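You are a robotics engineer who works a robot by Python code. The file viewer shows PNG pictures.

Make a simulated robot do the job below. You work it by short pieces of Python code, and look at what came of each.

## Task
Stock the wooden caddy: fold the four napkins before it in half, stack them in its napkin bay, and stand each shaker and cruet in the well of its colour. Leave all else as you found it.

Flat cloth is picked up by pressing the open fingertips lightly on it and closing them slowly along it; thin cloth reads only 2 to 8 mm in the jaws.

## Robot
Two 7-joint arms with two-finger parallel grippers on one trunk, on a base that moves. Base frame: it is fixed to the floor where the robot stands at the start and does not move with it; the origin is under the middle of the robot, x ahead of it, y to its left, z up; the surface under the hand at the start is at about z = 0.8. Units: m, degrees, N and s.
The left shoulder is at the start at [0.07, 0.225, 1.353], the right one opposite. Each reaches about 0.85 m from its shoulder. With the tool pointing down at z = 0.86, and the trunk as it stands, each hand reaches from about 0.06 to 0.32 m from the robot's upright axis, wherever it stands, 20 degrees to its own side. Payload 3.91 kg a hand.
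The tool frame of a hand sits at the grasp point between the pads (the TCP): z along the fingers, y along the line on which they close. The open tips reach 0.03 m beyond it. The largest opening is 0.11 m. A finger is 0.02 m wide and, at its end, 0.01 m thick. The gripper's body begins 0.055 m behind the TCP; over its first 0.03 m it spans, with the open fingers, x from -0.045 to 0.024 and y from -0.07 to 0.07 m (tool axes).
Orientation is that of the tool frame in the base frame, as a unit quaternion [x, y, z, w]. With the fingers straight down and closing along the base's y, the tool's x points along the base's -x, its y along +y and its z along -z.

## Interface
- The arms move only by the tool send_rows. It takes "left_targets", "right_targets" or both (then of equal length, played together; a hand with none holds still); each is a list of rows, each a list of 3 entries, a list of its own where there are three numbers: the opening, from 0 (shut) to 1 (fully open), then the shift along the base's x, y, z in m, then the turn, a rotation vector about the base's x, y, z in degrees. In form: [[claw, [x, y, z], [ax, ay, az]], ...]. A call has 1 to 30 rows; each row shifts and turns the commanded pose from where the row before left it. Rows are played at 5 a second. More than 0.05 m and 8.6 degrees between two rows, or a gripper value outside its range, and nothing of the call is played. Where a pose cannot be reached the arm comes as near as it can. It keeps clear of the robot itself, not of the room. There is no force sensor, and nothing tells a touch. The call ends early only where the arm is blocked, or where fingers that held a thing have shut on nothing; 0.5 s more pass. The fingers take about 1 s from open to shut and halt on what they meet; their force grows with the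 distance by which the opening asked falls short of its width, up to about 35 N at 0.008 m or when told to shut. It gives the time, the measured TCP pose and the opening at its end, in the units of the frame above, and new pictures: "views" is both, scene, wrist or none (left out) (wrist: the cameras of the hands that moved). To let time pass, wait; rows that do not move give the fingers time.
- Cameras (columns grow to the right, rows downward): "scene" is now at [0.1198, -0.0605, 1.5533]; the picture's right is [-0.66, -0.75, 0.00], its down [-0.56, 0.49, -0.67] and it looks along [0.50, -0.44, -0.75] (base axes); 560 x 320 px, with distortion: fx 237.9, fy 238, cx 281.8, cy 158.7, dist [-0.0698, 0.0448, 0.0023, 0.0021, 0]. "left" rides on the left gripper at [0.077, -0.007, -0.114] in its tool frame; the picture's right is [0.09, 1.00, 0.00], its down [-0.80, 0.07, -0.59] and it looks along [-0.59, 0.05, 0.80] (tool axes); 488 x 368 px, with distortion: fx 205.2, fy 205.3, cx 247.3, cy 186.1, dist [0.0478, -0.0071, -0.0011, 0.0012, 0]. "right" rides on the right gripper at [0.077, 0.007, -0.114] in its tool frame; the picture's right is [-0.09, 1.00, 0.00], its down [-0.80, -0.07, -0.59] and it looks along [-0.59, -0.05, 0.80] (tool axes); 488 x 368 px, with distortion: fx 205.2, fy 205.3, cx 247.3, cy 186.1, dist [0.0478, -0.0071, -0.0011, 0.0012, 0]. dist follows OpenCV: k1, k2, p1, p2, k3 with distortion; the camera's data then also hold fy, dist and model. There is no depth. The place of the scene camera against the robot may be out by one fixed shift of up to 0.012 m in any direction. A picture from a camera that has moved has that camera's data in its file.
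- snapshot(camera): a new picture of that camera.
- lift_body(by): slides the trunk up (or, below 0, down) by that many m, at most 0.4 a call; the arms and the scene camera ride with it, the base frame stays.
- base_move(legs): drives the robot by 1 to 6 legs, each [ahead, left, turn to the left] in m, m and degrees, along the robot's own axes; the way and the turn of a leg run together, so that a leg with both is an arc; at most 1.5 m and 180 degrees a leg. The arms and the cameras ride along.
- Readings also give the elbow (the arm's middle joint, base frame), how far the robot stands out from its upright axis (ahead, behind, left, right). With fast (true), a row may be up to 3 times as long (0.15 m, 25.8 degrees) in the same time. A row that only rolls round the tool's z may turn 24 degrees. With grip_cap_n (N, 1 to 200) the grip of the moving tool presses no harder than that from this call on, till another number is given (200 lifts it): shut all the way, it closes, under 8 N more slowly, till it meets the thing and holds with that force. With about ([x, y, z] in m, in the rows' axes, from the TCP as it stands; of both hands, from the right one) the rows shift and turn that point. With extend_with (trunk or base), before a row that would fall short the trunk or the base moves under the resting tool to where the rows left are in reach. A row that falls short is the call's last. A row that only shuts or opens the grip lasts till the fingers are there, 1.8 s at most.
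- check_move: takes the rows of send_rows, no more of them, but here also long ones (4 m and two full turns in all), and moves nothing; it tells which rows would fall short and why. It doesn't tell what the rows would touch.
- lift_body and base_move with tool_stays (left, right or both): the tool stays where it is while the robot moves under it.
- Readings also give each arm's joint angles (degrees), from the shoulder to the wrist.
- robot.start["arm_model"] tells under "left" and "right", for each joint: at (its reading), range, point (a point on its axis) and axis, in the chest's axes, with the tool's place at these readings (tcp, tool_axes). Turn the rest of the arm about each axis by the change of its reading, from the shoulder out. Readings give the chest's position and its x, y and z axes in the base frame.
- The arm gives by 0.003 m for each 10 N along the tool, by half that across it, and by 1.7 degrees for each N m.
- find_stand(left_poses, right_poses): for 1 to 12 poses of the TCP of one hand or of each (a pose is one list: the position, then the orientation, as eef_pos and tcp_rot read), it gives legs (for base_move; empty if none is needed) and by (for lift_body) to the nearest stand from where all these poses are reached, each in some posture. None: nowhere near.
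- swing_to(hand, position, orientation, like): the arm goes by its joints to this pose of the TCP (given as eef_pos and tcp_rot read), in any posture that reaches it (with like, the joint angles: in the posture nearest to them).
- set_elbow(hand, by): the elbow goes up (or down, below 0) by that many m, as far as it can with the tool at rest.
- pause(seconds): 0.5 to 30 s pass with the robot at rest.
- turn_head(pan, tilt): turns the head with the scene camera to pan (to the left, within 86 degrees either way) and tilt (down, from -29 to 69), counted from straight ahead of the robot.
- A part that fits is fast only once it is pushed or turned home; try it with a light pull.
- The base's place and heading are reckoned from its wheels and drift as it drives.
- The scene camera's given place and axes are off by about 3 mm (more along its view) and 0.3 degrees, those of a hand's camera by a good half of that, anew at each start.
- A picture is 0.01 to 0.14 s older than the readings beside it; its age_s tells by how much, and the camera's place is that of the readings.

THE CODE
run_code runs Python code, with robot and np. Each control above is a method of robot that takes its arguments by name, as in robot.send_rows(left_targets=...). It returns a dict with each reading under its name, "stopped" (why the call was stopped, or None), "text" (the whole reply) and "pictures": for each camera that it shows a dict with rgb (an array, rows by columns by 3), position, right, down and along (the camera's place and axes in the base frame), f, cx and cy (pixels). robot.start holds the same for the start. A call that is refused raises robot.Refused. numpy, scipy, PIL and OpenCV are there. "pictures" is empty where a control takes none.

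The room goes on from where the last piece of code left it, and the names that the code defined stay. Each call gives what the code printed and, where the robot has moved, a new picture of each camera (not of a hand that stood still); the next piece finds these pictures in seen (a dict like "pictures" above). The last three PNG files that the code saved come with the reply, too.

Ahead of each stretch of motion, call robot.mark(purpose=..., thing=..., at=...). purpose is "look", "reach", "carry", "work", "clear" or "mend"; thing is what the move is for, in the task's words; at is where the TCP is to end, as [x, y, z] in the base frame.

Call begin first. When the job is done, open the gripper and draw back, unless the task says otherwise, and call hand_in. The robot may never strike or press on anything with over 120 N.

Request:
begin()

```text
The code runs in /workdir/runs/start0.
time_s: 0.0
left_eef_pos: [0.3712, -0.0579, 1.0045]
left_tcp_rot: [0.0, 1.0, 0.0, -0.001]
left_width: 0.11
left_joint angles: [9.1, -5.8, -44.9, 104.4, 5.6, -114.9, 40.1]
left_elbow: [0.131, 0.181, 1.062]
right_eef_pos: [0.3705, -0.4196, 1.0807]
right_tcp_rot: [0.0, 1.0, 0.001, -0.001]
right_width: 0.11
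right_joint angles: [-13.4, 112.1, -2.3, 117.0, -65.6, 11.7, 121.7]
right_elbow: [0.115, -0.503, 1.457]
trunk travel left (down, up): [-0.848, 0.092]
robot x, y, heading: [0.0019, 0.0012, 0.1]
stands out: [0.42, 0.26, 0.28, 0.58]
chest position: [0.0038, -0.0031, 1.3528]
chest axes: [[1.0, 0.0, -0.0028], [0.0, 1.0, 0.0023], [0.0028, -0.0023, 1.0]]
head pan, tilt: [-41.0, 48.0]
at 0 s; pictures: scene, right, left
```

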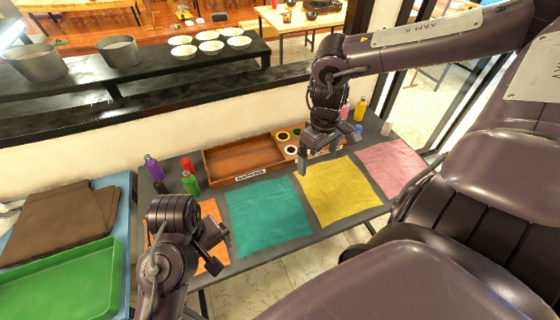

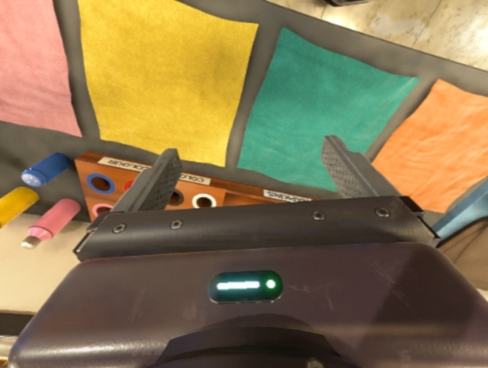

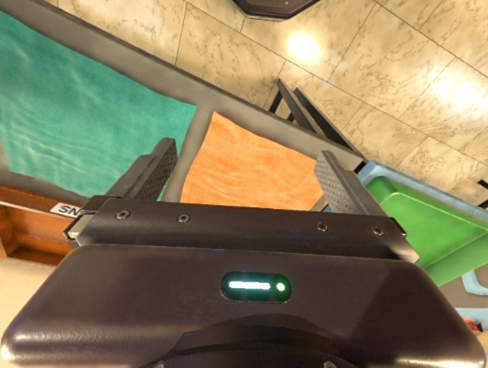

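```python
import numpy as np, cv2
from PIL import Image
s=robot.start
print(s.keys())
for k,v in s['pictures'].items():
    print(k,{a:b for a,b in v.items() if a!='rgb'})
print(s['arm_model'])
def up(p,name,k=3,box=None):
    im=p['rgb'] if isinstance(p,dict) else p
    if box: im=im[box[1]:box[3],box[0]:box[2]]
    Image.fromarray(im).resize((im.shape[1]*k,im.shape[0]*k),Image.BICUBIC).save(name)
up(s['pictures']['scene'],'a.png',4,(120,80,450,300))
up(s['pictures']['right'],'b.png',3)
up(s['pictures']['left'],'c.png',3)
```

```text
dict_keys(['stopped', 'text', 'time_s', 'left_eef_pos', 'left_tcp_rot', 'left_width', 'left_joint angles', 'left_elbow', 'right_eef_pos', 'right_tcp_rot', 'right_width', 'right_joint angles', 'right_elbow', 'trunk travel left (down, up)', 'robot x, y, heading', 'stands out', 'chest position', 'chest axes', 'head pan, tilt', 'pictures', 'arm_model'])
scene {'position': array([ 0.1198, -0.0605,  1.5533]), 'right': array([-6.560e-01, -7.547e-01,  1.000e-04]), 'down': array([-0.5629,  0.4892, -0.6663]), 'along': array([ 0.5028, -0.4372, -0.7457]), 'f': 237.9, 'cx': 281.8, 'cy': 158.7, 'fy': 238.0, 'dist': array([-0.0698,  0.0448,  0.0023,  0.0021,  0.    ]), 'model': 'radial', 'age_s': 0.022}
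right {'position': array([ 0.2952, -0.4128,  1.1959]), 'right': array([0.0872, 0.9962, 0.0012]), 'down': array([ 0.8012, -0.0708,  0.5941]), 'along': array([ 0.592 , -0.0508, -0.8044]), 'f': 205.2, 'cx': 247.3, 'cy': 186.1, 'fy': 205.3, 'dist': array([ 0.0478, -0.0071, -0.0011,  0.0012,  0.    ]), 'model': 'radial', 'age_s': 0.044}
left {'position': array([ 0.2942, -0.0651,  1.1189]), 'right': array([-8.96e-02,  9.96e-01,  1.00e-04]), 'down': array([0.8009, 0.072 , 0.5944]), 'along': array([ 0.592 ,  0.0535, -0.8041]), 'f': 205.2, 'cx': 247.3, 'cy': 186.1, 'fy': 205.3, 'dist': array([ 0.0478, -0.0071, -0.0011,  0.0012,  0.    ]), 'model': 'radial', 'age_s': 0.039}
{'left': {'at': [9.09, -5.8, -44.91, 104.45, 5.64, -114.92, 40.08], 'range': [[-66.0, 170.0], [-23.0, 147.0], [-147.0, 147.0], [2.0, 144.0], [-84.0, 84.0], [-115.0, 115.0], [-172.0, 172.0]], 'point': [[0.0662, 0.1581, 0.0], [0.0662, 0.2281, -0.0001], [0.0806, 0.2188, -0.0885], [0.128, 0.183, -0.2909], [0.3129, -0.0088, -0.1879], [0.3648, -0.0525, -0.1559], [0.3651, -0.0527, -0.2109]], 'axis': [[0.0, -1.0, 0.0023], [0.987, 0.0004, 0.1608], [-0.16, 0.1033, 0.9817], [-0.7083, -0.7047, -0.0413], [-0.3264, 0.2751, 0.9043], [-0.6433, -0.7656, 0.0007], [-0.0043, 0.0045, 1.0]], 'slides': [False, False, False, False, False, False, False], 'tcp': [0.3657, -0.0533, -0.3459], 'tool_axes': [[-1.0, -0.0007, -0.0043], [-0.0007, 1.0, -0.0045], [0.0043, -0.0045, -1.0]]}, 'right': {'at': [-13.4, 112.08, -2.28, 116.98, -65.58, 11.7, 121.75], 'range': [[-66.0, 170.0], [-23.0, 147.0], [-147.0, 147.0], [2.0, 144.0], [-84.0, 84.0], [-115.0, 115.0], [-172.0, 172.0]], 'point': [[0.0662, -0.1519, 0.0007], [0.0662, -0.2219, 0.0009], [0.074, -0.3053, 0.034], [0.1113, -0.5, 0.106], [0.3554, -0.4009, -0.0047], [0.3637, -0.4141, -0.078], [0.3639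, -0.4142, -0.133]], 'axis': [[0.0, -1.0, 0.0023], [-0.9734, 0.0005, 0.2291], [0.0861, -0.9259, 0.3679], [0.2508, 0.3775, 0.8914], [0.5142, -0.8321, 0.2078], [0.8505, 0.526, 0.0018], [0.0042, -0.0034, -1.0]], 'slides': [False, False, False, False, False, False, False], 'tcp': [0.3645, -0.4147, -0.268], 'tool_axes': [[-1.0, 0.0003, -0.0042], [0.0003, 1.0, -0.0034], [0.0042, -0.0034, -1.0]]}}
at 0 s; pictures: a.png, b.png, c.png
```

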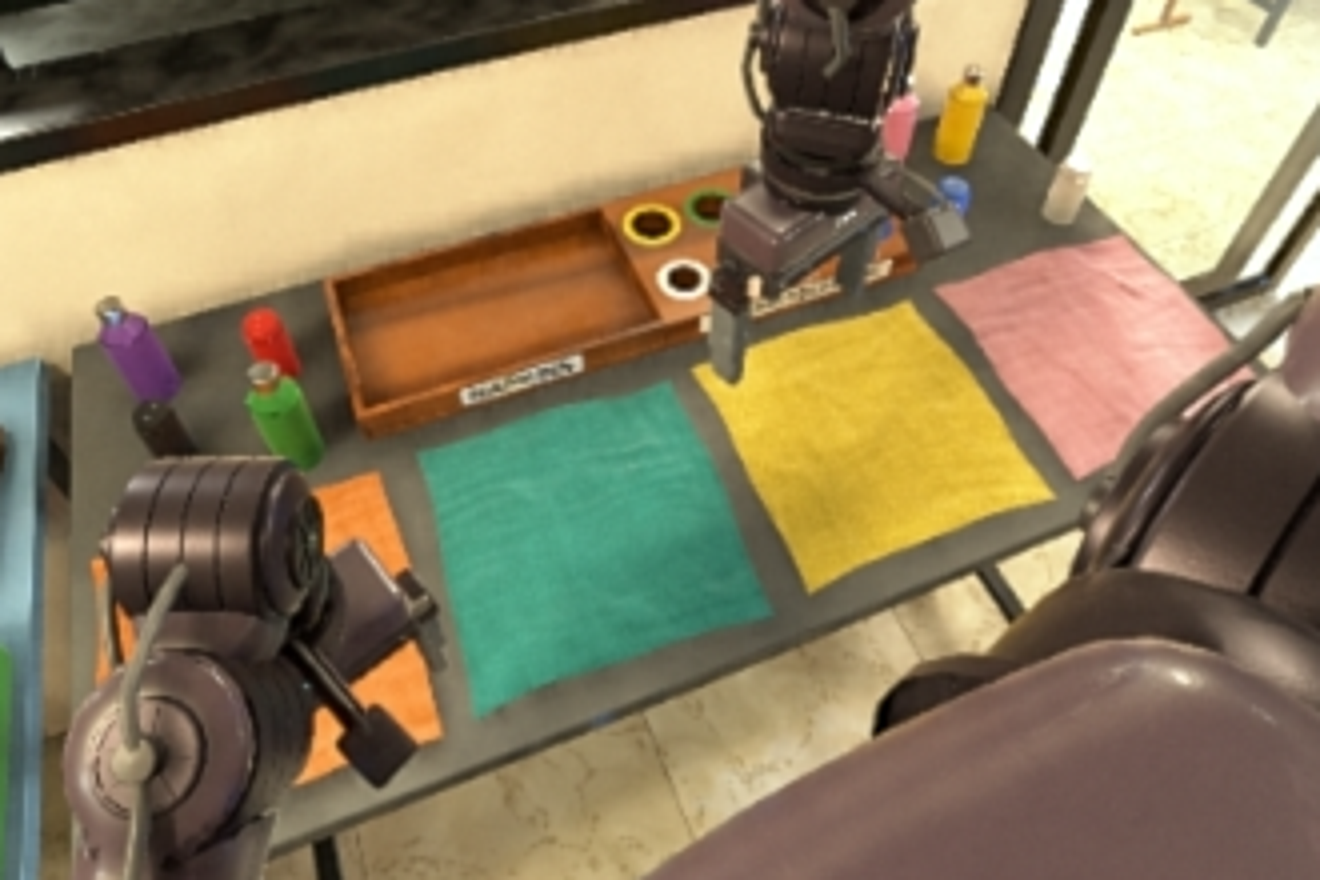

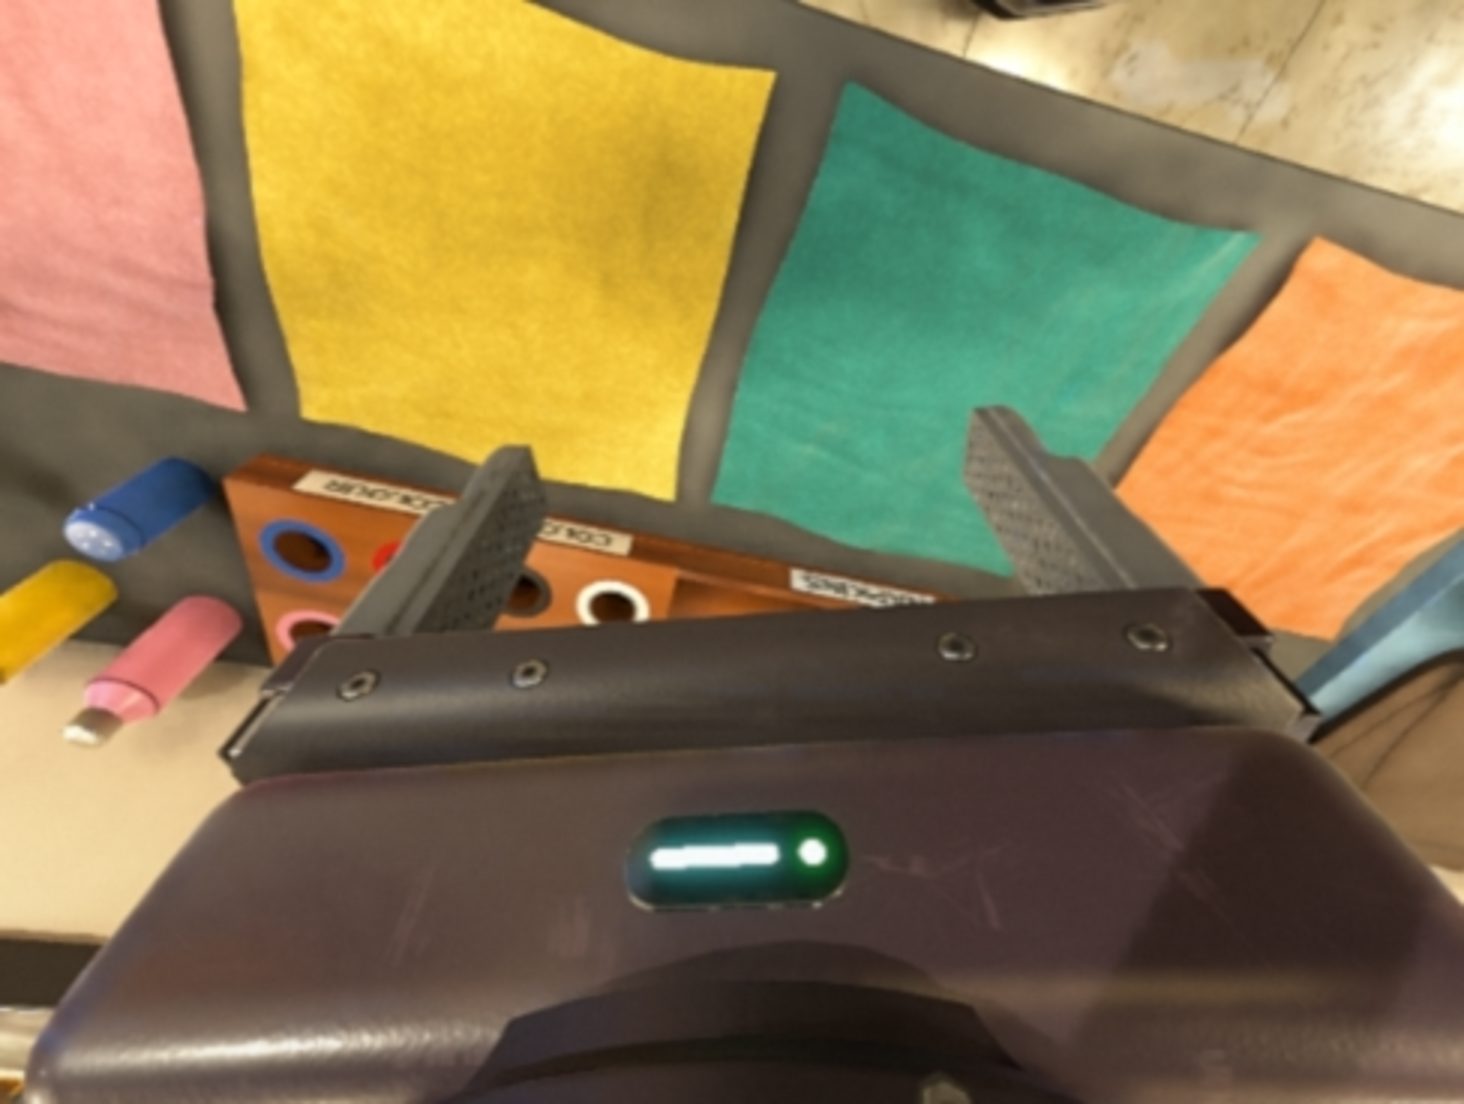

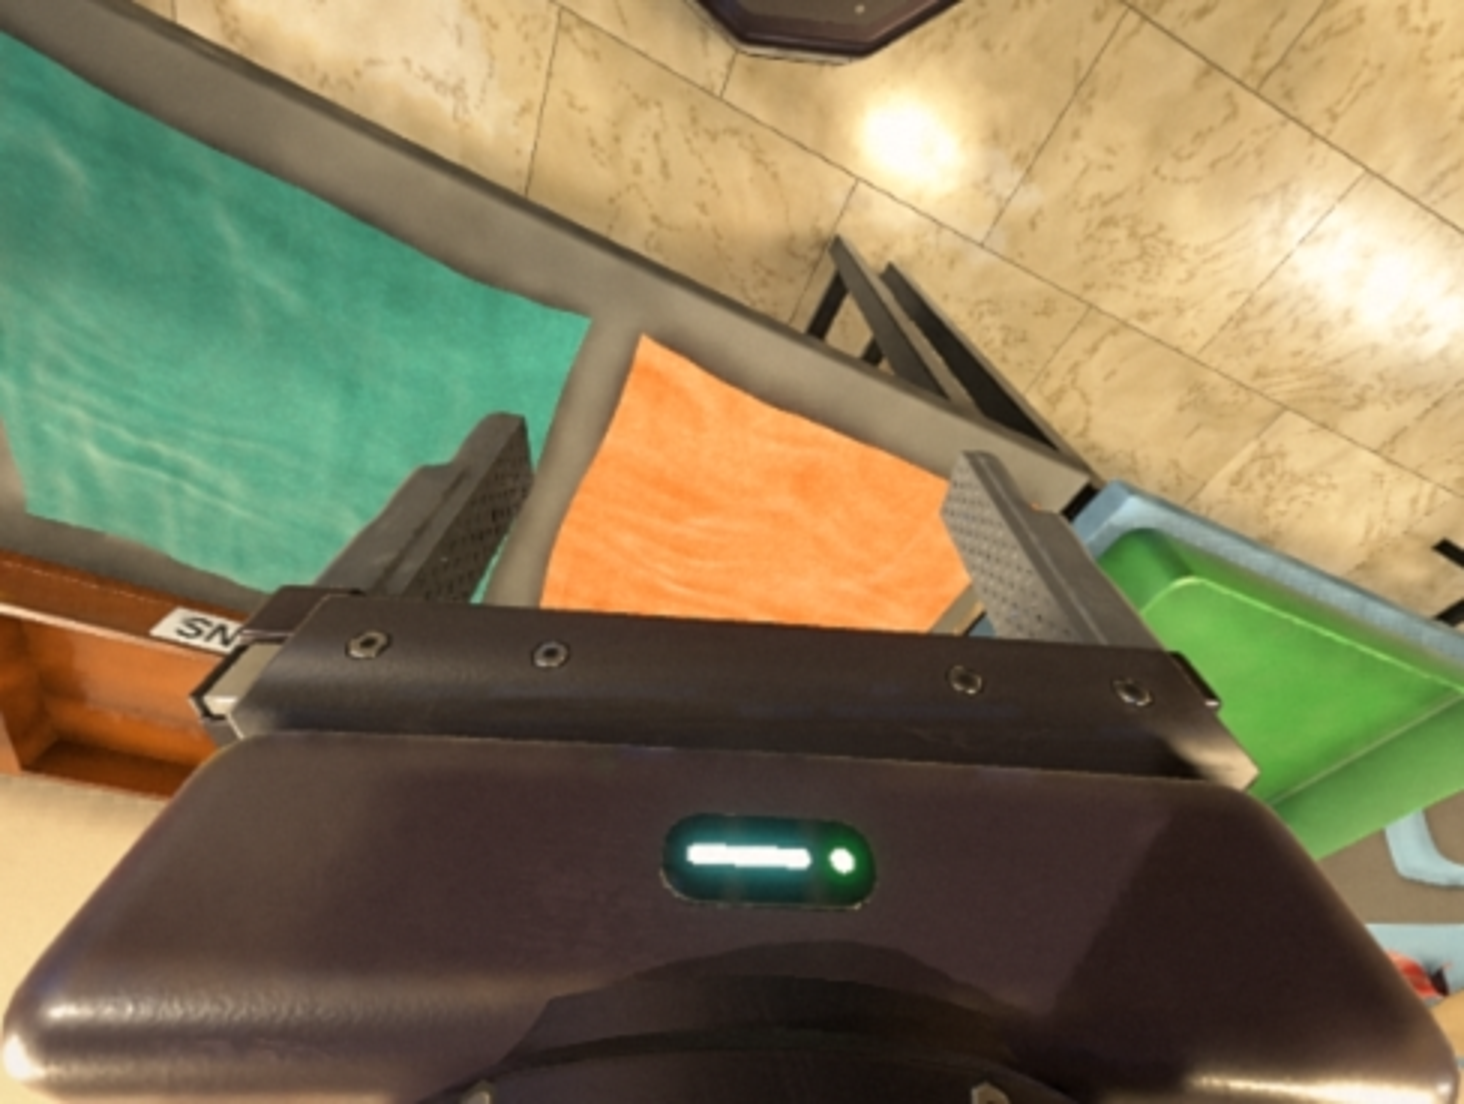

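```python
def K(p): return np.array([[p['f'],0,p['cx']],[0,p.get('fy',p['f']),p['cy']],[0,0,1.]])
def Rm(p):
    R=np.array([p['right'],p['down'],p['along']],float)
    U,S,Vt=np.linalg.svd(R); return U@Vt
def ray(p,uv):
    n=cv2.undistortPointsIter(np.array([[uv]],float),K(p),np.array(p['dist'],float),None,None,(3,50,1e-9))[0,0]
    d=Rm(p).T@np.array([n[0],n[1],1.]); return np.array(p['position'],float),d/np.linalg.norm(d)
def onz(p,uv,z):
    o,d=ray(p,uv); return o+d*(z-o[2])/d[2]
def proj(p,P):
    P=np.atleast_2d(np.array(P,float)); c=(P-np.array(p['position']))@Rm(p).T
    x=c[:,0]/c[:,2]; y=c[:,1]/c[:,2]; k1,k2,p1,p2,k3=p['dist']; r2=x*x+y*y
    rad=1+k1*r2+k2*r2**2+k3*r2**3
    xd=x*rad+2*p1*x*y+p2*(r2+2*x*x); yd=y*rad+p1*(r2+2*y*y)+2*p2*x*y
    uv=np.stack([p['f']*xd+p['cx'],p.get('fy',p['f'])*yd+p['cy']],1)
    uv[(c[:,2]<=0.01)|(r2>3.2)]=-1000
    return uv
def tri(*obs):
    A=np.zeros((3,3));b=np.zeros(3);rs=[ray(p,uv) for p,uv in obs]
    for o,d in rs:
        M=np.eye(3)-np.outer(d,d);A+=M;b+=M@o
    X=np.linalg.solve(A,b)
    return X,[round(float(np.linalg.norm(np.cross(X-o,d))),4) for o,d in rs]
P0=s['pictures']
S=lambda u,v:((u+.5)/4-.5+120,(v+.5)/4-.5+80)
W=lambda u,v:((u+.5)/3-.5,(v+.5)/3-.5)
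for nm,o in {'teal NR':[(P0['scene'],S(773,615)),(P0['right'],W(848,80))],
 'teal NL':[(P0['scene'],S(477,718)),(P0['right'],W(1262,235)),(P0['left'],W(591,318))],
 'teal FR':[(P0['scene'],S(671,381)),(P0['right'],W(711,502)),(P0['left'],W(27,513))],
 'teal FL':[(P0['scene'],S(417,453)),(P0['right'],W(1010,577))],
 'yel NL':[(P0['scene'],S(811,594)),(P0['right'],W(776,71))],
 'yel FL':[(P0['scene'],S(692,369)),(P0['right'],W(675,501))],
 'yel FR':[(P0['scene'],S(908,299)),(P0['right'],W(301,417))],
 'pink FL':[(P0['scene'],S(935,289)),(P0['right'],W(247,411))],
 'or NR':[(P0['scene'],S(442,737)),(P0['right'],W(1316,237)),(P0['left'],W(642,334))],
 'white well':[(P0['scene'],S(684,279)),(P0['right'],W(612,606))],
 }.items():
    print(nm,tri(*o))
print('LR',tri((P0['right'],W(1262,235)),(P0['left'],W(591,318))),tri((P0['right'],W(711,502)),(P0['left'],W(27,513))),tri((P0['right'],W(1316,237)),(P0['left'],W(642,334))))
```

```text
teal NR (array([ 0.30038409, -0.35906707,  0.81176049]), [0.0056, 0.0056])
teal NL (array([ 0.39043678, -0.12945239,  0.80409929]), [0.0081, 0.0039, 0.0043])
teal FR (array([ 0.53307235, -0.45667787,  0.80719168]), [0.0091, 0.0051, 0.0041])
teal FL (array([ 0.6348219 , -0.22177679,  0.79690846]), [0.0069, 0.0069])
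yel NL (array([ 0.29272472, -0.39416197,  0.81569115]), [0.0044, 0.0044])
yel FL (array([ 0.53505974, -0.484158  ,  0.80284695]), [0.0073, 0.0073])
yel FR (array([ 0.39073725, -0.60139445,  0.949858  ]), [0.0053, 0.0053])
pink FL (array([ 0.37290899, -0.59873926,  0.97930165]), [0.0012, 0.0012])
or NR (array([ 0.39447423, -0.1025086 ,  0.80732626]), [0.0092, 0.0044, 0.0053])
white well (array([ 0.62443129, -0.5518565 ,  0.81398317]), [0.0084, 0.0084])
LR (array([ 0.38678131, -0.13155627,  0.80358766]), [0.0001, 0.0001]) (array([ 0.52804833, -0.45617203,  0.80660917]), [0.0005, 0.0005]) (array([ 0.39020322, -0.10615534,  0.80849739]), [0.0002, 0.0002])
at 0 s; pictures: none, as the robot has not moved
```

```python
from scipy.optimize import least_squares
ZT=0.803
pairs=[(S(773,615),'right',W(848,80)),(S(477,718),'right',W(1262,235)),(S(477,718),'left',W(591,318)),(S(671,381),'right',W(711,502)),(S(671,381),'left',W(27,513)),(S(417,453),'right',W(1010,577)),(S(811,594),'right',W(776,71)),(S(692,369),'right',W(675,501)),(S(908,299),'right',W(301,417)),(S(935,289),'right',W(247,411)),(S(442,737),'right',W(1316,237)),(S(442,737),'left',W(642,334))]
def res(x):
    p=dict(P0['scene']);p['position']=p['position']+x[:3]
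    return np.concatenate([ (onz(p,a,x[3])-onz(P0[c],b,x[3]))[:2] for a,c,b in pairs]+[x[:3]*0.1,[(x[3]-0.805)*0.5]])
r=least_squares(res,[0,0,0,0.803]);print(r.x,np.round(r.fun,4))
SH=r.x[:3].copy()
def fix(p):
    p=dict(p);p['position']=np.array(p['position'])+SH;return p
for a,c,b in pairs: print(np.round(onz(fix(P0['scene']),a,0.804),4),np.round(onz(P0[c],b,0.804),4))
def topmap(p,z,xr,yr,res=0.001,grid=0.05,T=None):
    xs=np.arange(xr[1],xr[0],-res);ys=np.arange(yr[1],yr[0],-res)
    X,Y=np.meshgrid(xs,ys,indexing='ij');P=np.stack([X.ravel(),Y.ravel(),np.full(X.size,z)],1)
    if T is not None: P=T(P)
    uv=proj(p,P).astype(np.float32).reshape(X.shape+(2,))
    im=cv2.remap(p['rgb'],uv[...,0],uv[...,1],cv2.INTER_CUBIC).copy()
    if grid:
        ov=im.copy()
        for x in np.arange(np.ceil(xr[0]/grid)*grid,xr[1],grid):
            r=int(round((xr[1]-x)/res));cv2.line(ov,(0,r),(im.shape[1],r),(255,255,255),1);cv2.putText(im,'%.2f'%x,(2,r-2),0,0.4,(0,255,255),1);cv2.putText(ov,'%.2f'%x,(2,r-2),0,0.4,(0,255,255),1)
        for y in np.arange(np.ceil(yr[0]/grid)*grid,yr[1],grid):
            c=int(round((yr[1]-y)/res));cv2.line(ov,(c,0),(c,im.shape[0]),(255,255,255),1);cv2.putText(im,'%.2f'%y,(c+2,12),0,0.4,(0,255,255),1);cv2.putText(ov,'%.2f'%y,(c+2,12),0,0.4,(0,255,255),1)
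        im=cv2.addWeighted(im,0.75,ov,0.25,0)
    return im
def save(im,n): Image.fromarray(im).save(n)
save(topmap(fix(P0['scene']),0.804,(0,1.05),(-1.15,0.3)),'a.png')
save(topmap(P0['right'],0.804,(0,1.05),(-1.15,0.3)),'b.png')
```

```text
[-0.00608874 -0.0082385  -0.01857108  0.80598621] [ 0.0009  0.0008 -0.0017  0.0005 -0.0014 -0.0017 -0.0003 -0.0009 -0.0016
  0.     -0.0006  0.0009 -0.0003 -0.0007  0.0004 -0.0001  0.0048  0.0007
  0.0016 -0.0006 -0.0006 -0.0007 -0.0011  0.0016 -0.0006 -0.0008 -0.0019
  0.0005]
[ 0.2967 -0.3607  0.804 ] [ 0.2953 -0.3604  0.804 ]
[ 0.3853 -0.1329  0.804 ] [ 0.3868 -0.1318  0.804 ]
[ 0.3853 -0.1329  0.804 ] [ 0.3866 -0.1315  0.804 ]
[ 0.5287 -0.4582  0.804 ] [ 0.529  -0.4565  0.804 ]
[ 0.5287 -0.4582  0.804 ] [ 0.5306 -0.4597  0.804 ]
[ 0.6192 -0.2264  0.804 ] [ 0.6201 -0.226   0.804 ]
[ 0.2889 -0.3973  0.804 ] [ 0.2887 -0.3957  0.804 ]
[ 0.5262 -0.4837  0.804 ] [ 0.5259 -0.4829  0.804 ]
[ 0.4463 -0.7189  0.804 ] [ 0.4413 -0.7194  0.804 ]
[ 0.4366 -0.7523  0.804 ] [ 0.4348 -0.7516  0.804 ]
[ 0.3908 -0.105   0.804 ] [ 0.3911 -0.1026  0.804 ]
[ 0.3908 -0.105   0.804 ] [ 0.3918 -0.1067  0.804 ]
at 0 s; pictures: a.png, b.png
```

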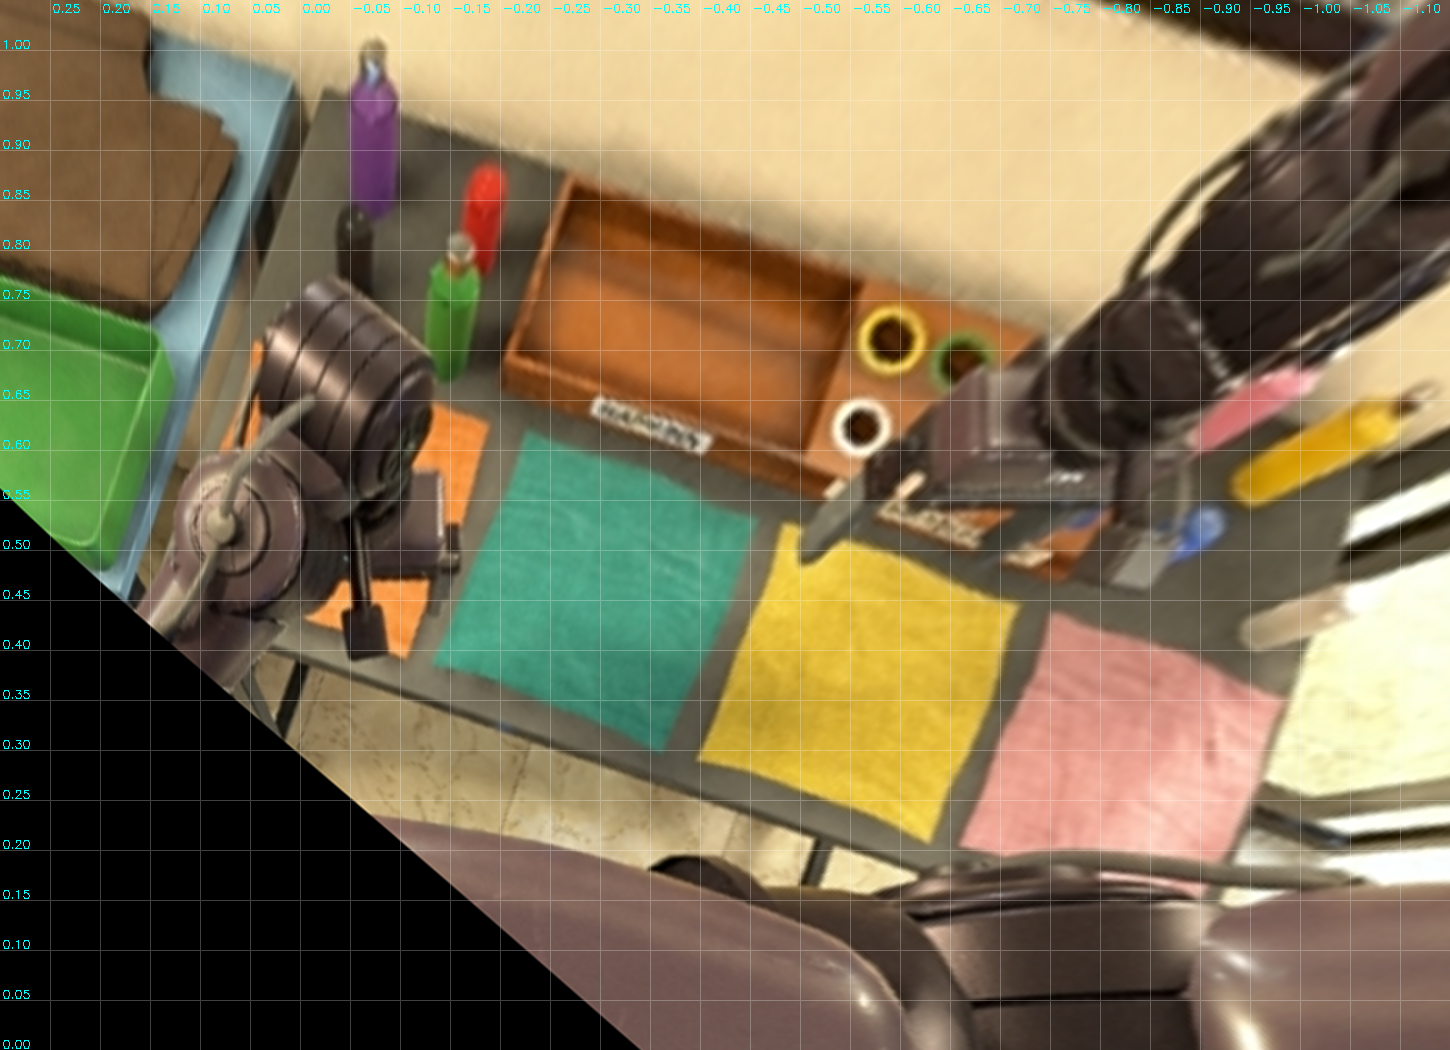

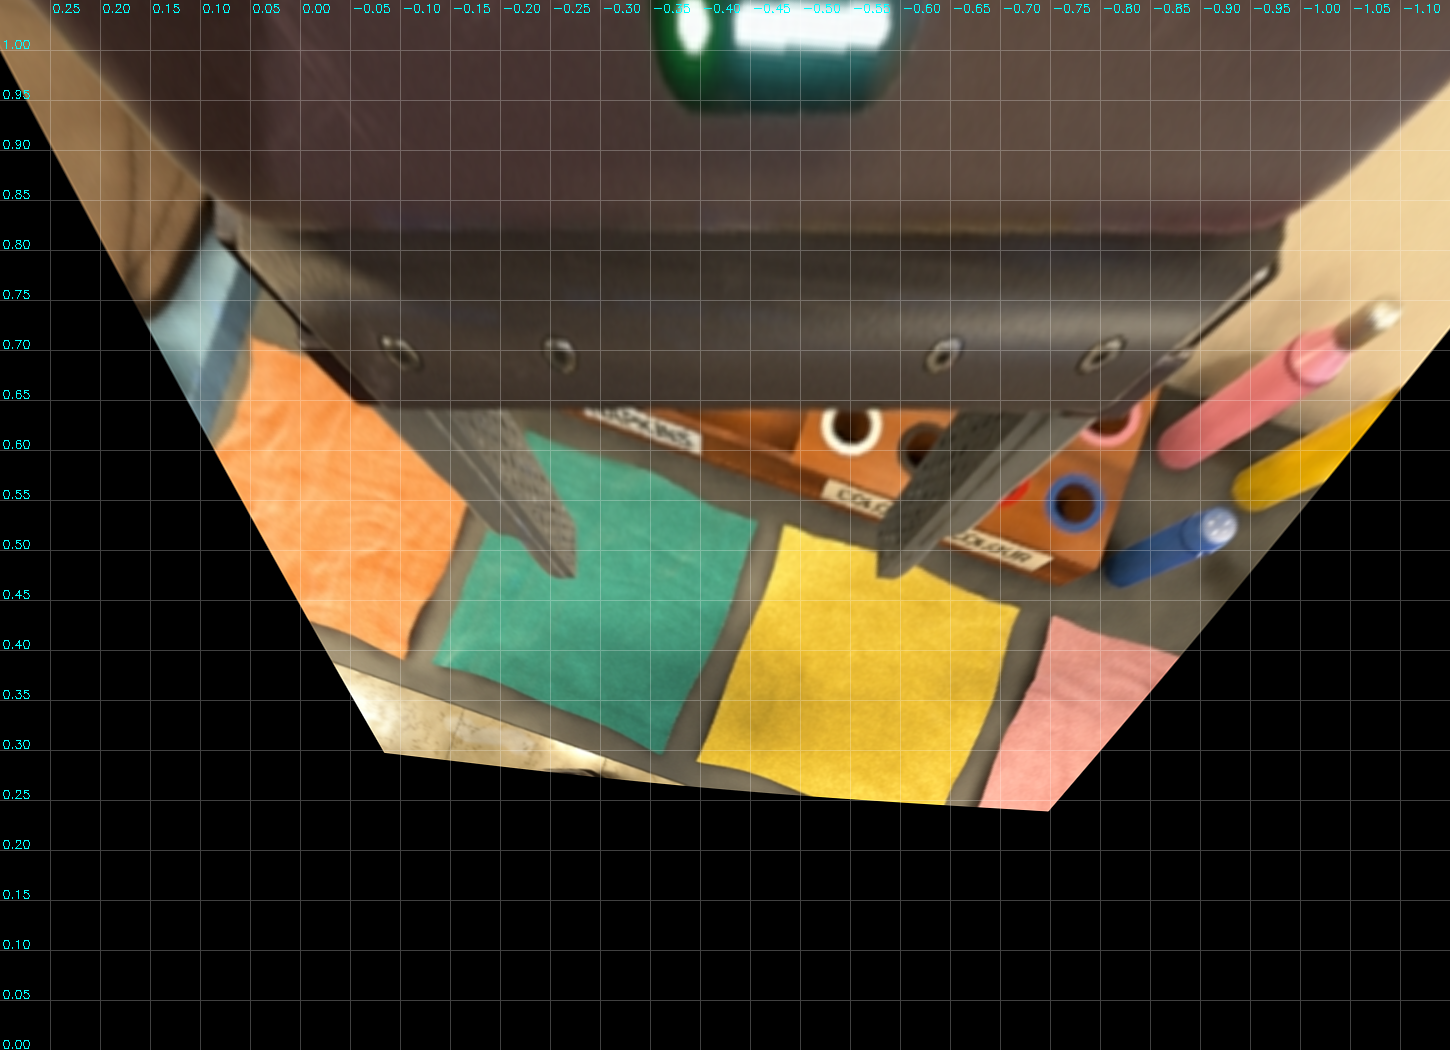

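```python
def avg(cam,n=6):
    ps=[robot.snapshot(camera=cam)['pictures'][cam] for i in range(n)]
    p=dict(ps[-1]);p['rgb']=np.mean([q['rgb'].astype(float) for q in ps],0).round().astype(np.uint8)
    return fix(p) if cam=='scene' else p
A0={c:avg(c) for c in ['scene','left','right']}
for c in A0: print(c,A0[c]['position'],A0[c]['rgb'].shape)
# table edge
e=[onz(A0['right'],W(805,2),.804),onz(A0['right'],W(1460,213),.804),onz(A0['left'],W(150,2),.804),onz(A0['left'],W(1088,474),.804)]
print(np.round(e,4))
e=np.array(e);m=np.polyfit(e[:,1],e[:,0],1);print(np.degrees(np.arctan(m[0])),m)
print('base',[np.round(onz(A0['left'],W(*q),z),3) for z in (0.1,0.25) for q in [(690,2),(735,55),(855,62),(955,2)]])
print('leg foot',[np.round(onz(A0['left'],W(*q),0),3) for q in [(838,238),(890,266)]])
up(A0['scene'],'a.png',8,(190,115,360,200))
up(A0['scene'],'b.png',3)
```

```text
scene [ 0.11371126 -0.0687385   1.53472892] (320, 560, 3)
left [ 0.2942 -0.0651  1.1189] (368, 488, 3)
right [ 0.2952 -0.4128  1.1959] (368, 488, 3)
[[ 0.2657 -0.381   0.804 ]
 [ 0.3876 -0.0338  0.804 ]
 [ 0.2917 -0.2852  0.804 ]
 [ 0.4486  0.1458  0.804 ]]
19.499410118432408 [0.35410699 0.39747186]
base [array([ 0.217, -0.137,  0.1  ]), array([ 0.259, -0.079,  0.1  ]), array([0.253, 0.073, 0.1  ]), array([0.19 , 0.182, 0.1  ]), array([ 0.228, -0.126,  0.25 ]), array([ 0.265, -0.077,  0.25 ]), array([0.259, 0.053, 0.25 ]), array([0.206, 0.145, 0.25 ])]
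leg foot [array([0.462, 0.104, 0.   ]), array([0.496, 0.197, 0.   ])]
at 0 s; pictures: a.png, b.png
```

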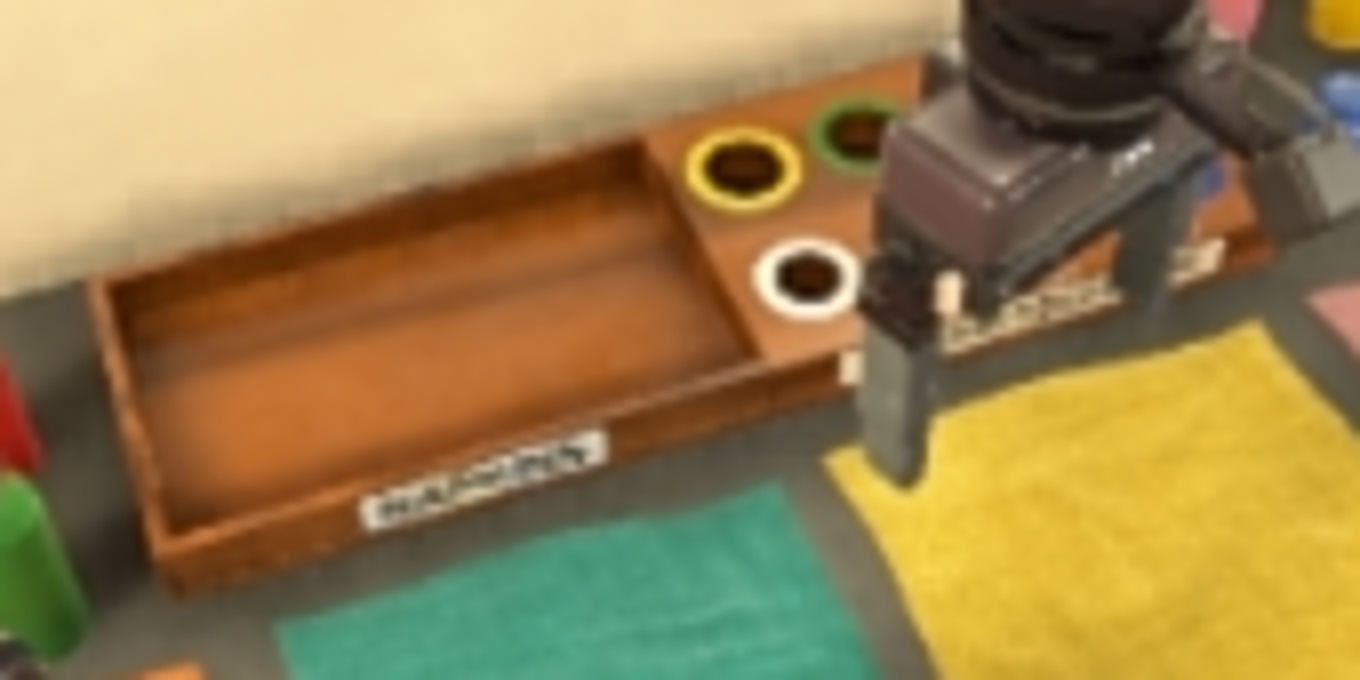

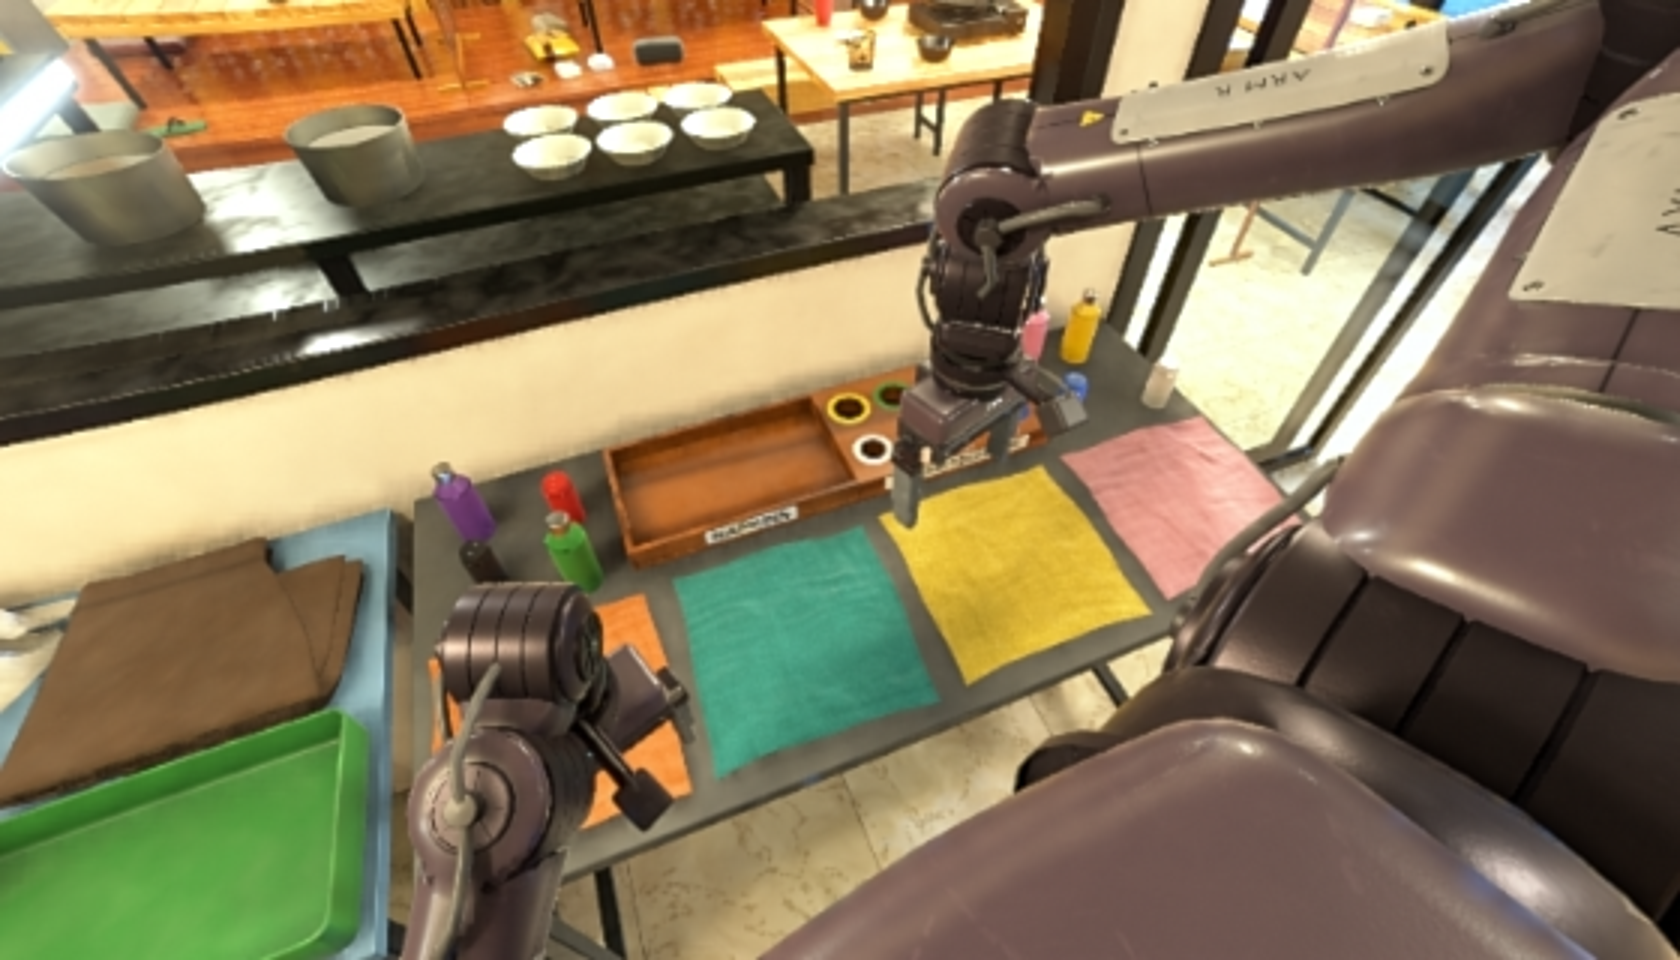

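```python
from scipy.spatial.transform import Rotation as Rot
TH=np.radians(-19.5); ORG=np.zeros(3)
def RT(): return Rot.from_euler('z',TH).as_matrix()
def t2b(P): return np.array(P,float)@RT().T+ORG
def b2t(P): return (np.array(P,float)-ORG)@RT()
np.set_printoptions(precision=4,suppress=True,linewidth=160)
C=lambda u,v:((u+.5)/8-.5+190,(v+.5)/8-.5+115)
sc=A0['scene']
print('caddy FL bottom',b2t(onz(sc,C(183,600),.804)))
for z in (0.835,0.84,0.845):
    print(z,[b2t(onz(sc,C(*q),z))[:2] for q in [(155,555),(88,275),(170,535),(106,281),(640,135),(762,358),(743,168),(806,279),(860,133)]])
    print('  right', [b2t(onz(A0['right'],W(*q),z))[:2] for q in [(612,606),(302,550),(222,480),(677,572)]])
print('back inner floor', b2t(onz(sc,C(640,175),.81)),b2t(onz(sc,C(122,322),.81)))
print('caddy FR bottom',b2t(onz(A0['right'],W(262,455),.804)))
print('wall base',[b2t(onz(sc,W(*q),.804)) for q in [(415,500),(600,453),(1105,320)]])
for q in [(0,445),(450,345),(930,235),(0,385),(450,300),(930,200)]:
    o,d=ray(sc,W(*q));o=b2t(o);d=d@RT()
    print(q,[o+d*(uu-o[0])/d[0] for uu in (0.88,0.92)])
save(topmap(sc,0.804,(0.3,1.1),(-0.95,0.45),T=t2b),'a.png')
```

```text
caddy FL bottom [0.6893 0.0301 0.804 ]
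0.835 [array([0.6948, 0.0351]), array([0.8857, 0.0368]), array([0.7035, 0.0266]), array([0.8778, 0.0287]), array([ 0.8813, -0.2649]), array([ 0.7045, -0.2659]), array([ 0.8356, -0.3077]), array([ 0.7463, -0.307 ]), array([ 0.8384, -0.3781])]
  right [array([ 0.7425, -0.3099]), array([ 0.7442, -0.5272]), array([ 0.6969, -0.5668]), array([ 0.6975, -0.2677])]
0.84 [array([0.6908, 0.0346]), array([0.8803, 0.0364]), array([0.6994, 0.0262]), array([0.8725, 0.0283]), array([ 0.8759, -0.2632]), array([ 0.7003, -0.2642]), array([ 0.8306, -0.3057]), array([ 0.7419, -0.305 ]), array([ 0.8334, -0.3756])]
  right [array([ 0.738 , -0.3096]), array([ 0.7396, -0.5239]), array([ 0.693 , -0.5629]), array([ 0.6936, -0.268 ])]
0.845 [array([0.6867, 0.0342]), array([0.8749, 0.0359]), array([0.6953, 0.0259]), array([0.8671, 0.0279]), array([ 0.8706, -0.2615]), array([ 0.6962, -0.2625]), array([ 0.8255, -0.3037]), array([ 0.7375, -0.303 ]), array([ 0.8283, -0.3731])]
  right [array([ 0.7335, -0.3094]), array([ 0.7351, -0.5206]), array([ 0.6891, -0.5591]), array([ 0.6897, -0.2683])]
back inner floor [ 0.8766 -0.2622  0.81  ] [0.8712 0.0275 0.81  ]
caddy FR bottom [ 0.6928 -0.5605  0.804 ]
wall base [array([0.9158, 0.2977, 0.804 ]), array([0.9101, 0.0448, 0.804 ]), array([ 0.9138, -0.8168,  0.804 ])]
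(0, 445) [array([0.88  , 0.5637, 1.0462]), array([0.92  , 0.5952, 1.0202])]
(450, 345) [array([0.88  , 0.1553, 1.0513]), array([0.92  , 0.165 , 1.0255])]
(930, 235) [array([ 0.88  , -0.439 ,  1.0583]), array([ 0.92  , -0.461 ,  1.0329])]
(0, 385) [array([0.88  , 0.5182, 1.108 ]), array([0.92  , 0.5473, 1.0852])]
(450, 300) [array([0.88  , 0.1344, 1.1054]), array([0.92  , 0.143 , 1.0825])]
(930, 200) [array([ 0.88  , -0.4344,  1.1076]), array([ 0.92  , -0.4561,  1.0848])]
at 0 s; pictures: a.png
```

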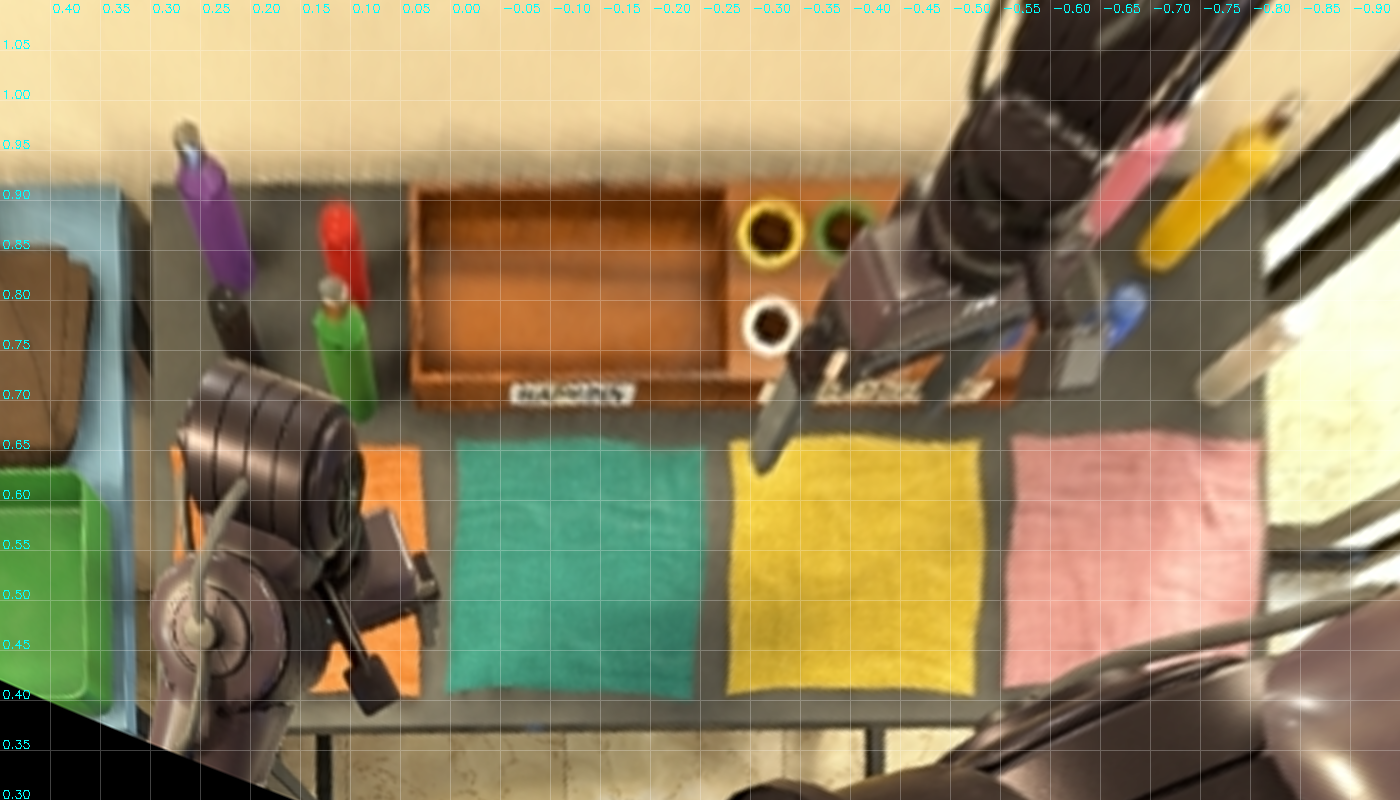

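```python
AM=s['arm_model']
def fk(hand,q,full=False):
    m=AM[hand];R=np.eye(3);t=np.zeros(3);pts=[]
    for i in range(7):
        a=np.array(m['axis'][i]);a=a/np.linalg.norm(a);p=np.array(m['point'][i])
        pts.append(R@p+t)
        Ri=Rot.from_rotvec(a*np.radians(q[i]-m['at'][i])).as_matrix()
        t=R@(p-Ri@p)+t;R=R@Ri
    P=R@np.array(m['tcp'])+t;O=R@np.array(m['tool_axes']).T
    return (P,O,np.array(pts)) if full else (P,O)
def ik(hand,P,O,q0,w=0.002):
    rg=np.array(AM[hand]['range']);mid=rg.mean(1);hw=(rg[:,1]-rg[:,0])/2
    def f(q):
        p,o=fk(hand,q)
        return np.concatenate([(p-P)*10,Rot.from_matrix(o@O.T).as_rotvec()*2,w*5*((q-mid)/hw)**3,w*(q-q0)/90])
    r=least_squares(f,np.clip(q0,rg[:,0]+.5,rg[:,1]-.5),bounds=(rg[:,0],rg[:,1]),x_scale=50,max_nfev=60)
    return r.x,np.linalg.norm(r.fun[:3])/10,np.degrees(np.linalg.norm(r.fun[3:6])/2)
def Onap(hand,tilt=0,yaw=0):
    sg=1 if hand=='left' else -1
    x=np.array([0,sg,0.]);z=np.array([0,0,-1.]);O=np.stack([x,np.cross(z,x),z],1)
    return Rot.from_euler('z',yaw,degrees=True).as_matrix()@Rot.from_euler('y',-tilt,degrees=True).as_matrix()@O
def Ofwd(pitch=0,yaw=0):
    O=np.array([[-1,0,0],[0,1,0],[0,0,-1.]])
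    return Rot.from_euler('z',yaw,degrees=True).as_matrix()@Rot.from_euler('y',-pitch,degrees=True).as_matrix()@O
for ur,zc in [(0.10,1.353),(0.10,1.25),(0.15,1.353),(0.15,1.28),(0.15,1.2)]:
  print('stand',ur,zc)
  for hand in ['left']:
    q=np.array([20,50,-30,100,0,-60,0.]);sg=1
    for tip,tl in [((0.53,0.085,0.804),0),((0.53,0.085,0.98),10),((0.85,0.085,0.97),30),((0.74,0.085,0.83),30)]:
        O=Onap(hand,tl);P=np.array(tip)-0.03*O[:,2]-np.array([ur,0,zc])
        q,e,a=ik(hand,P,O,q);print('  ',tip,q.round(0),round(e,4),round(a,1),(fk(hand,q,True)[2][3]+[ur,0,zc]).round(2))
print(b2t(tri((fix(P0['scene']),W(345,712)),(P0['left'],W(1200,578)))[0]))
print([b2t(onz(sc,W(388,513),z)) for z in (.8,.85)],[b2t(onz(P0['left'],W(1118,482),z)) for z in (.8,.85)])
```

```text
stand 0.1 1.353
   (0.53, 0.085, 0.804) [  5.   0. -16.  84. -36. -88. -38.] 0.0 0.0 [0.21 0.22 1.06]
   (0.53, 0.085, 0.98) [   5.    8.  -31.  116.   13. -108.  -71.] 0.0 0.0 [0.21 0.26 1.06]
   (0.85, 0.085, 0.97) [ 53.   2. -32.  43. -27. -60. -37.] 0.0 0.0 [0.42 0.23 1.19]
   (0.74, 0.085, 0.83) [ 40.  15. -58.  59. -26. -49. -12.] 0.0 0.0 [0.36 0.29 1.14]
stand 0.1 1.25
   (0.53, 0.085, 0.804) [   5.    2.  -27.  101.   17. -105.  -79.] 0.0 0.0 [0.21 0.23 0.95]
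   (0.53, 0.085, 0.98) [   7.    1.  -25.  125.    0. -115.  -65.] 0.015 7.3 [0.22 0.23 0.95]
   (0.85, 0.085, 0.97) [ 57.   1. -23.  52. -40. -73. -31.] 0.0 0.0 [0.43 0.22 1.1 ]
   (0.74, 0.085, 0.83) [ 38.  16. -42.  74. -43. -64.  -9.] 0.0 0.0 [0.36 0.3  1.03]
stand 0.15 1.353
   (0.53, 0.085, 0.804) [ -5.   3. -20.  94. -24. -89. -46.] 0.0 0.0 [0.21 0.23 1.05]
   (0.53, 0.085, 0.98) [  -1.   13.  -35.  124.   13. -108.  -66.] 0.0 0.0 [0.23 0.28 1.06]
   (0.85, 0.085, 0.97) [ 40.   5. -28.  64. -27. -69. -38.] 0.0 0.0 [0.42 0.24 1.14]
   (0.74, 0.085, 0.83) [ 31.  20. -55.  74. -23. -56. -15.] 0.0 0.0 [0.38 0.32 1.11]
stand 0.15 1.28
   (0.53, 0.085, 0.804) [  -4.    6.  -30.  106.   16. -101.  -75.] 0.0 0.0 [0.21 0.25 0.98]
   (0.53, 0.085, 0.98) [  -1.    6.  -29.  132.    0. -115.  -61.] 0.0087 4.2 [0.23 0.25 0.98]
   (0.85, 0.085, 0.97) [ 45.   3. -22.  68. -43. -78. -27.] 0.0 0.0 [0.44 0.24 1.08]
   (0.74, 0.085, 0.83) [ 32.  21. -46.  84. -39. -64.  -7.] 0.0 0.0 [0.38 0.32 1.04]
stand 0.15 1.2
   (0.53, 0.085, 0.804) [   1.    7.  -31.  116.   15. -114.  -73.] 0.0 0.0 [0.24 0.25 0.9 ]
   (0.53, 0.085, 0.98) [   0.    5.  -27.  140.    0. -115.  -62.] 0.0299 14.2 [0.24 0.24 0.9 ]
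   (0.85, 0.085, 0.97) [ 45.  -4. -13.  75. -25. -91. -51.] 0.0 0.0 [0.44 0.2  1.  ]
   (0.74, 0.085, 0.83) [ 22.   9. -25.  94. -36. -81. -28.] 0.0 0.0 [0.35 0.27 0.93]
[0.3782 0.1831 1.0566]
[array([0.9092, 0.3342, 0.8   ]), array([0.8562, 0.3096, 0.85  ])] [array([0.3722, 0.3096, 0.8   ]), array([0.3607, 0.2668, 0.85  ])]
at 0 s; pictures: none, as the robot has not moved
```

```python
ST=dict(s)
def upd(r):
    global ST
    ST={**ST,**{k:v for k,v in r.items() if k!='pictures'}}
    if r.get('stopped'): print('STOPPED',r['stopped'])
    return r
def leg_to(u,v,dh=0):
    x,y,h=ST['robot x, y, heading'];T=t2b([u,v,0]);dth=np.degrees(TH)+dh-h
    d=Rot.from_euler('z',-(h+dth/2),degrees=True).apply([T[0]-x,T[1]-y,0])/np.sinc(dth/360)
    return [float(d[0]),float(d[1]),float(dth)]
robot.mark(purpose='reach',thing='orange napkin',at=t2b([0.53,0.157,0.95]).tolist())
L=leg_to(0.09,0.10);print(L)
r=upd(robot.base_move(legs=[L]));print(r['text'])
r=upd(robot.turn_head(pan=0,tilt=52))
A1={c:avg(c,4) for c in ['scene','left','right']}
up(A1['scene'],'a.png',3)
save(topmap(A1['scene'],0.804,(0.3,1.1),(-0.95,0.45),T=t2b),'b.png')
save(topmap(A1['left'],0.804,(0.3,1.1),(-0.95,0.45),T=t2b),'c.png')
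```

```text
[0.1045460232527883, 0.08211877938389557, -19.6]
time_s: 2.0
left_eef_pos: [0.4484, -0.1162, 1.0042]
left_tcp_rot: [0.168, 0.986, 0.0, -0.002]
left_width: 0.11
left_joint angles: [9.1, -5.9, -44.8, 104.3, 5.6, -115.0, 40.0]
left_elbow: [0.3, 0.188, 1.062]
right_eef_pos: [0.3276, -0.457, 1.0804]
right_tcp_rot: [0.168, 0.986, 0.001, -0.002]
right_width: 0.11
right_joint angles: [-13.7, 112.1, -2.0, 116.9, -65.6, 11.8, 121.8]
right_elbow: [0.059, -0.452, 1.458]
trunk travel left (down, up): [-0.848, 0.092]
robot x, y, heading: [0.1184, 0.0648, -19.2]
stands out: [0.42, 0.26, 0.28, 0.58]
chest position: [0.1199, 0.0575, 1.3528]
chest axes: [[0.9432, -0.3321, -0.0036], [0.3321, 0.9432, 0.0019], [0.0028, -0.003, 1.0]]
head pan, tilt: [-41.0, 48.0]
at 3 s; pictures: scene, right, left, a.png, b.png, c.png
```

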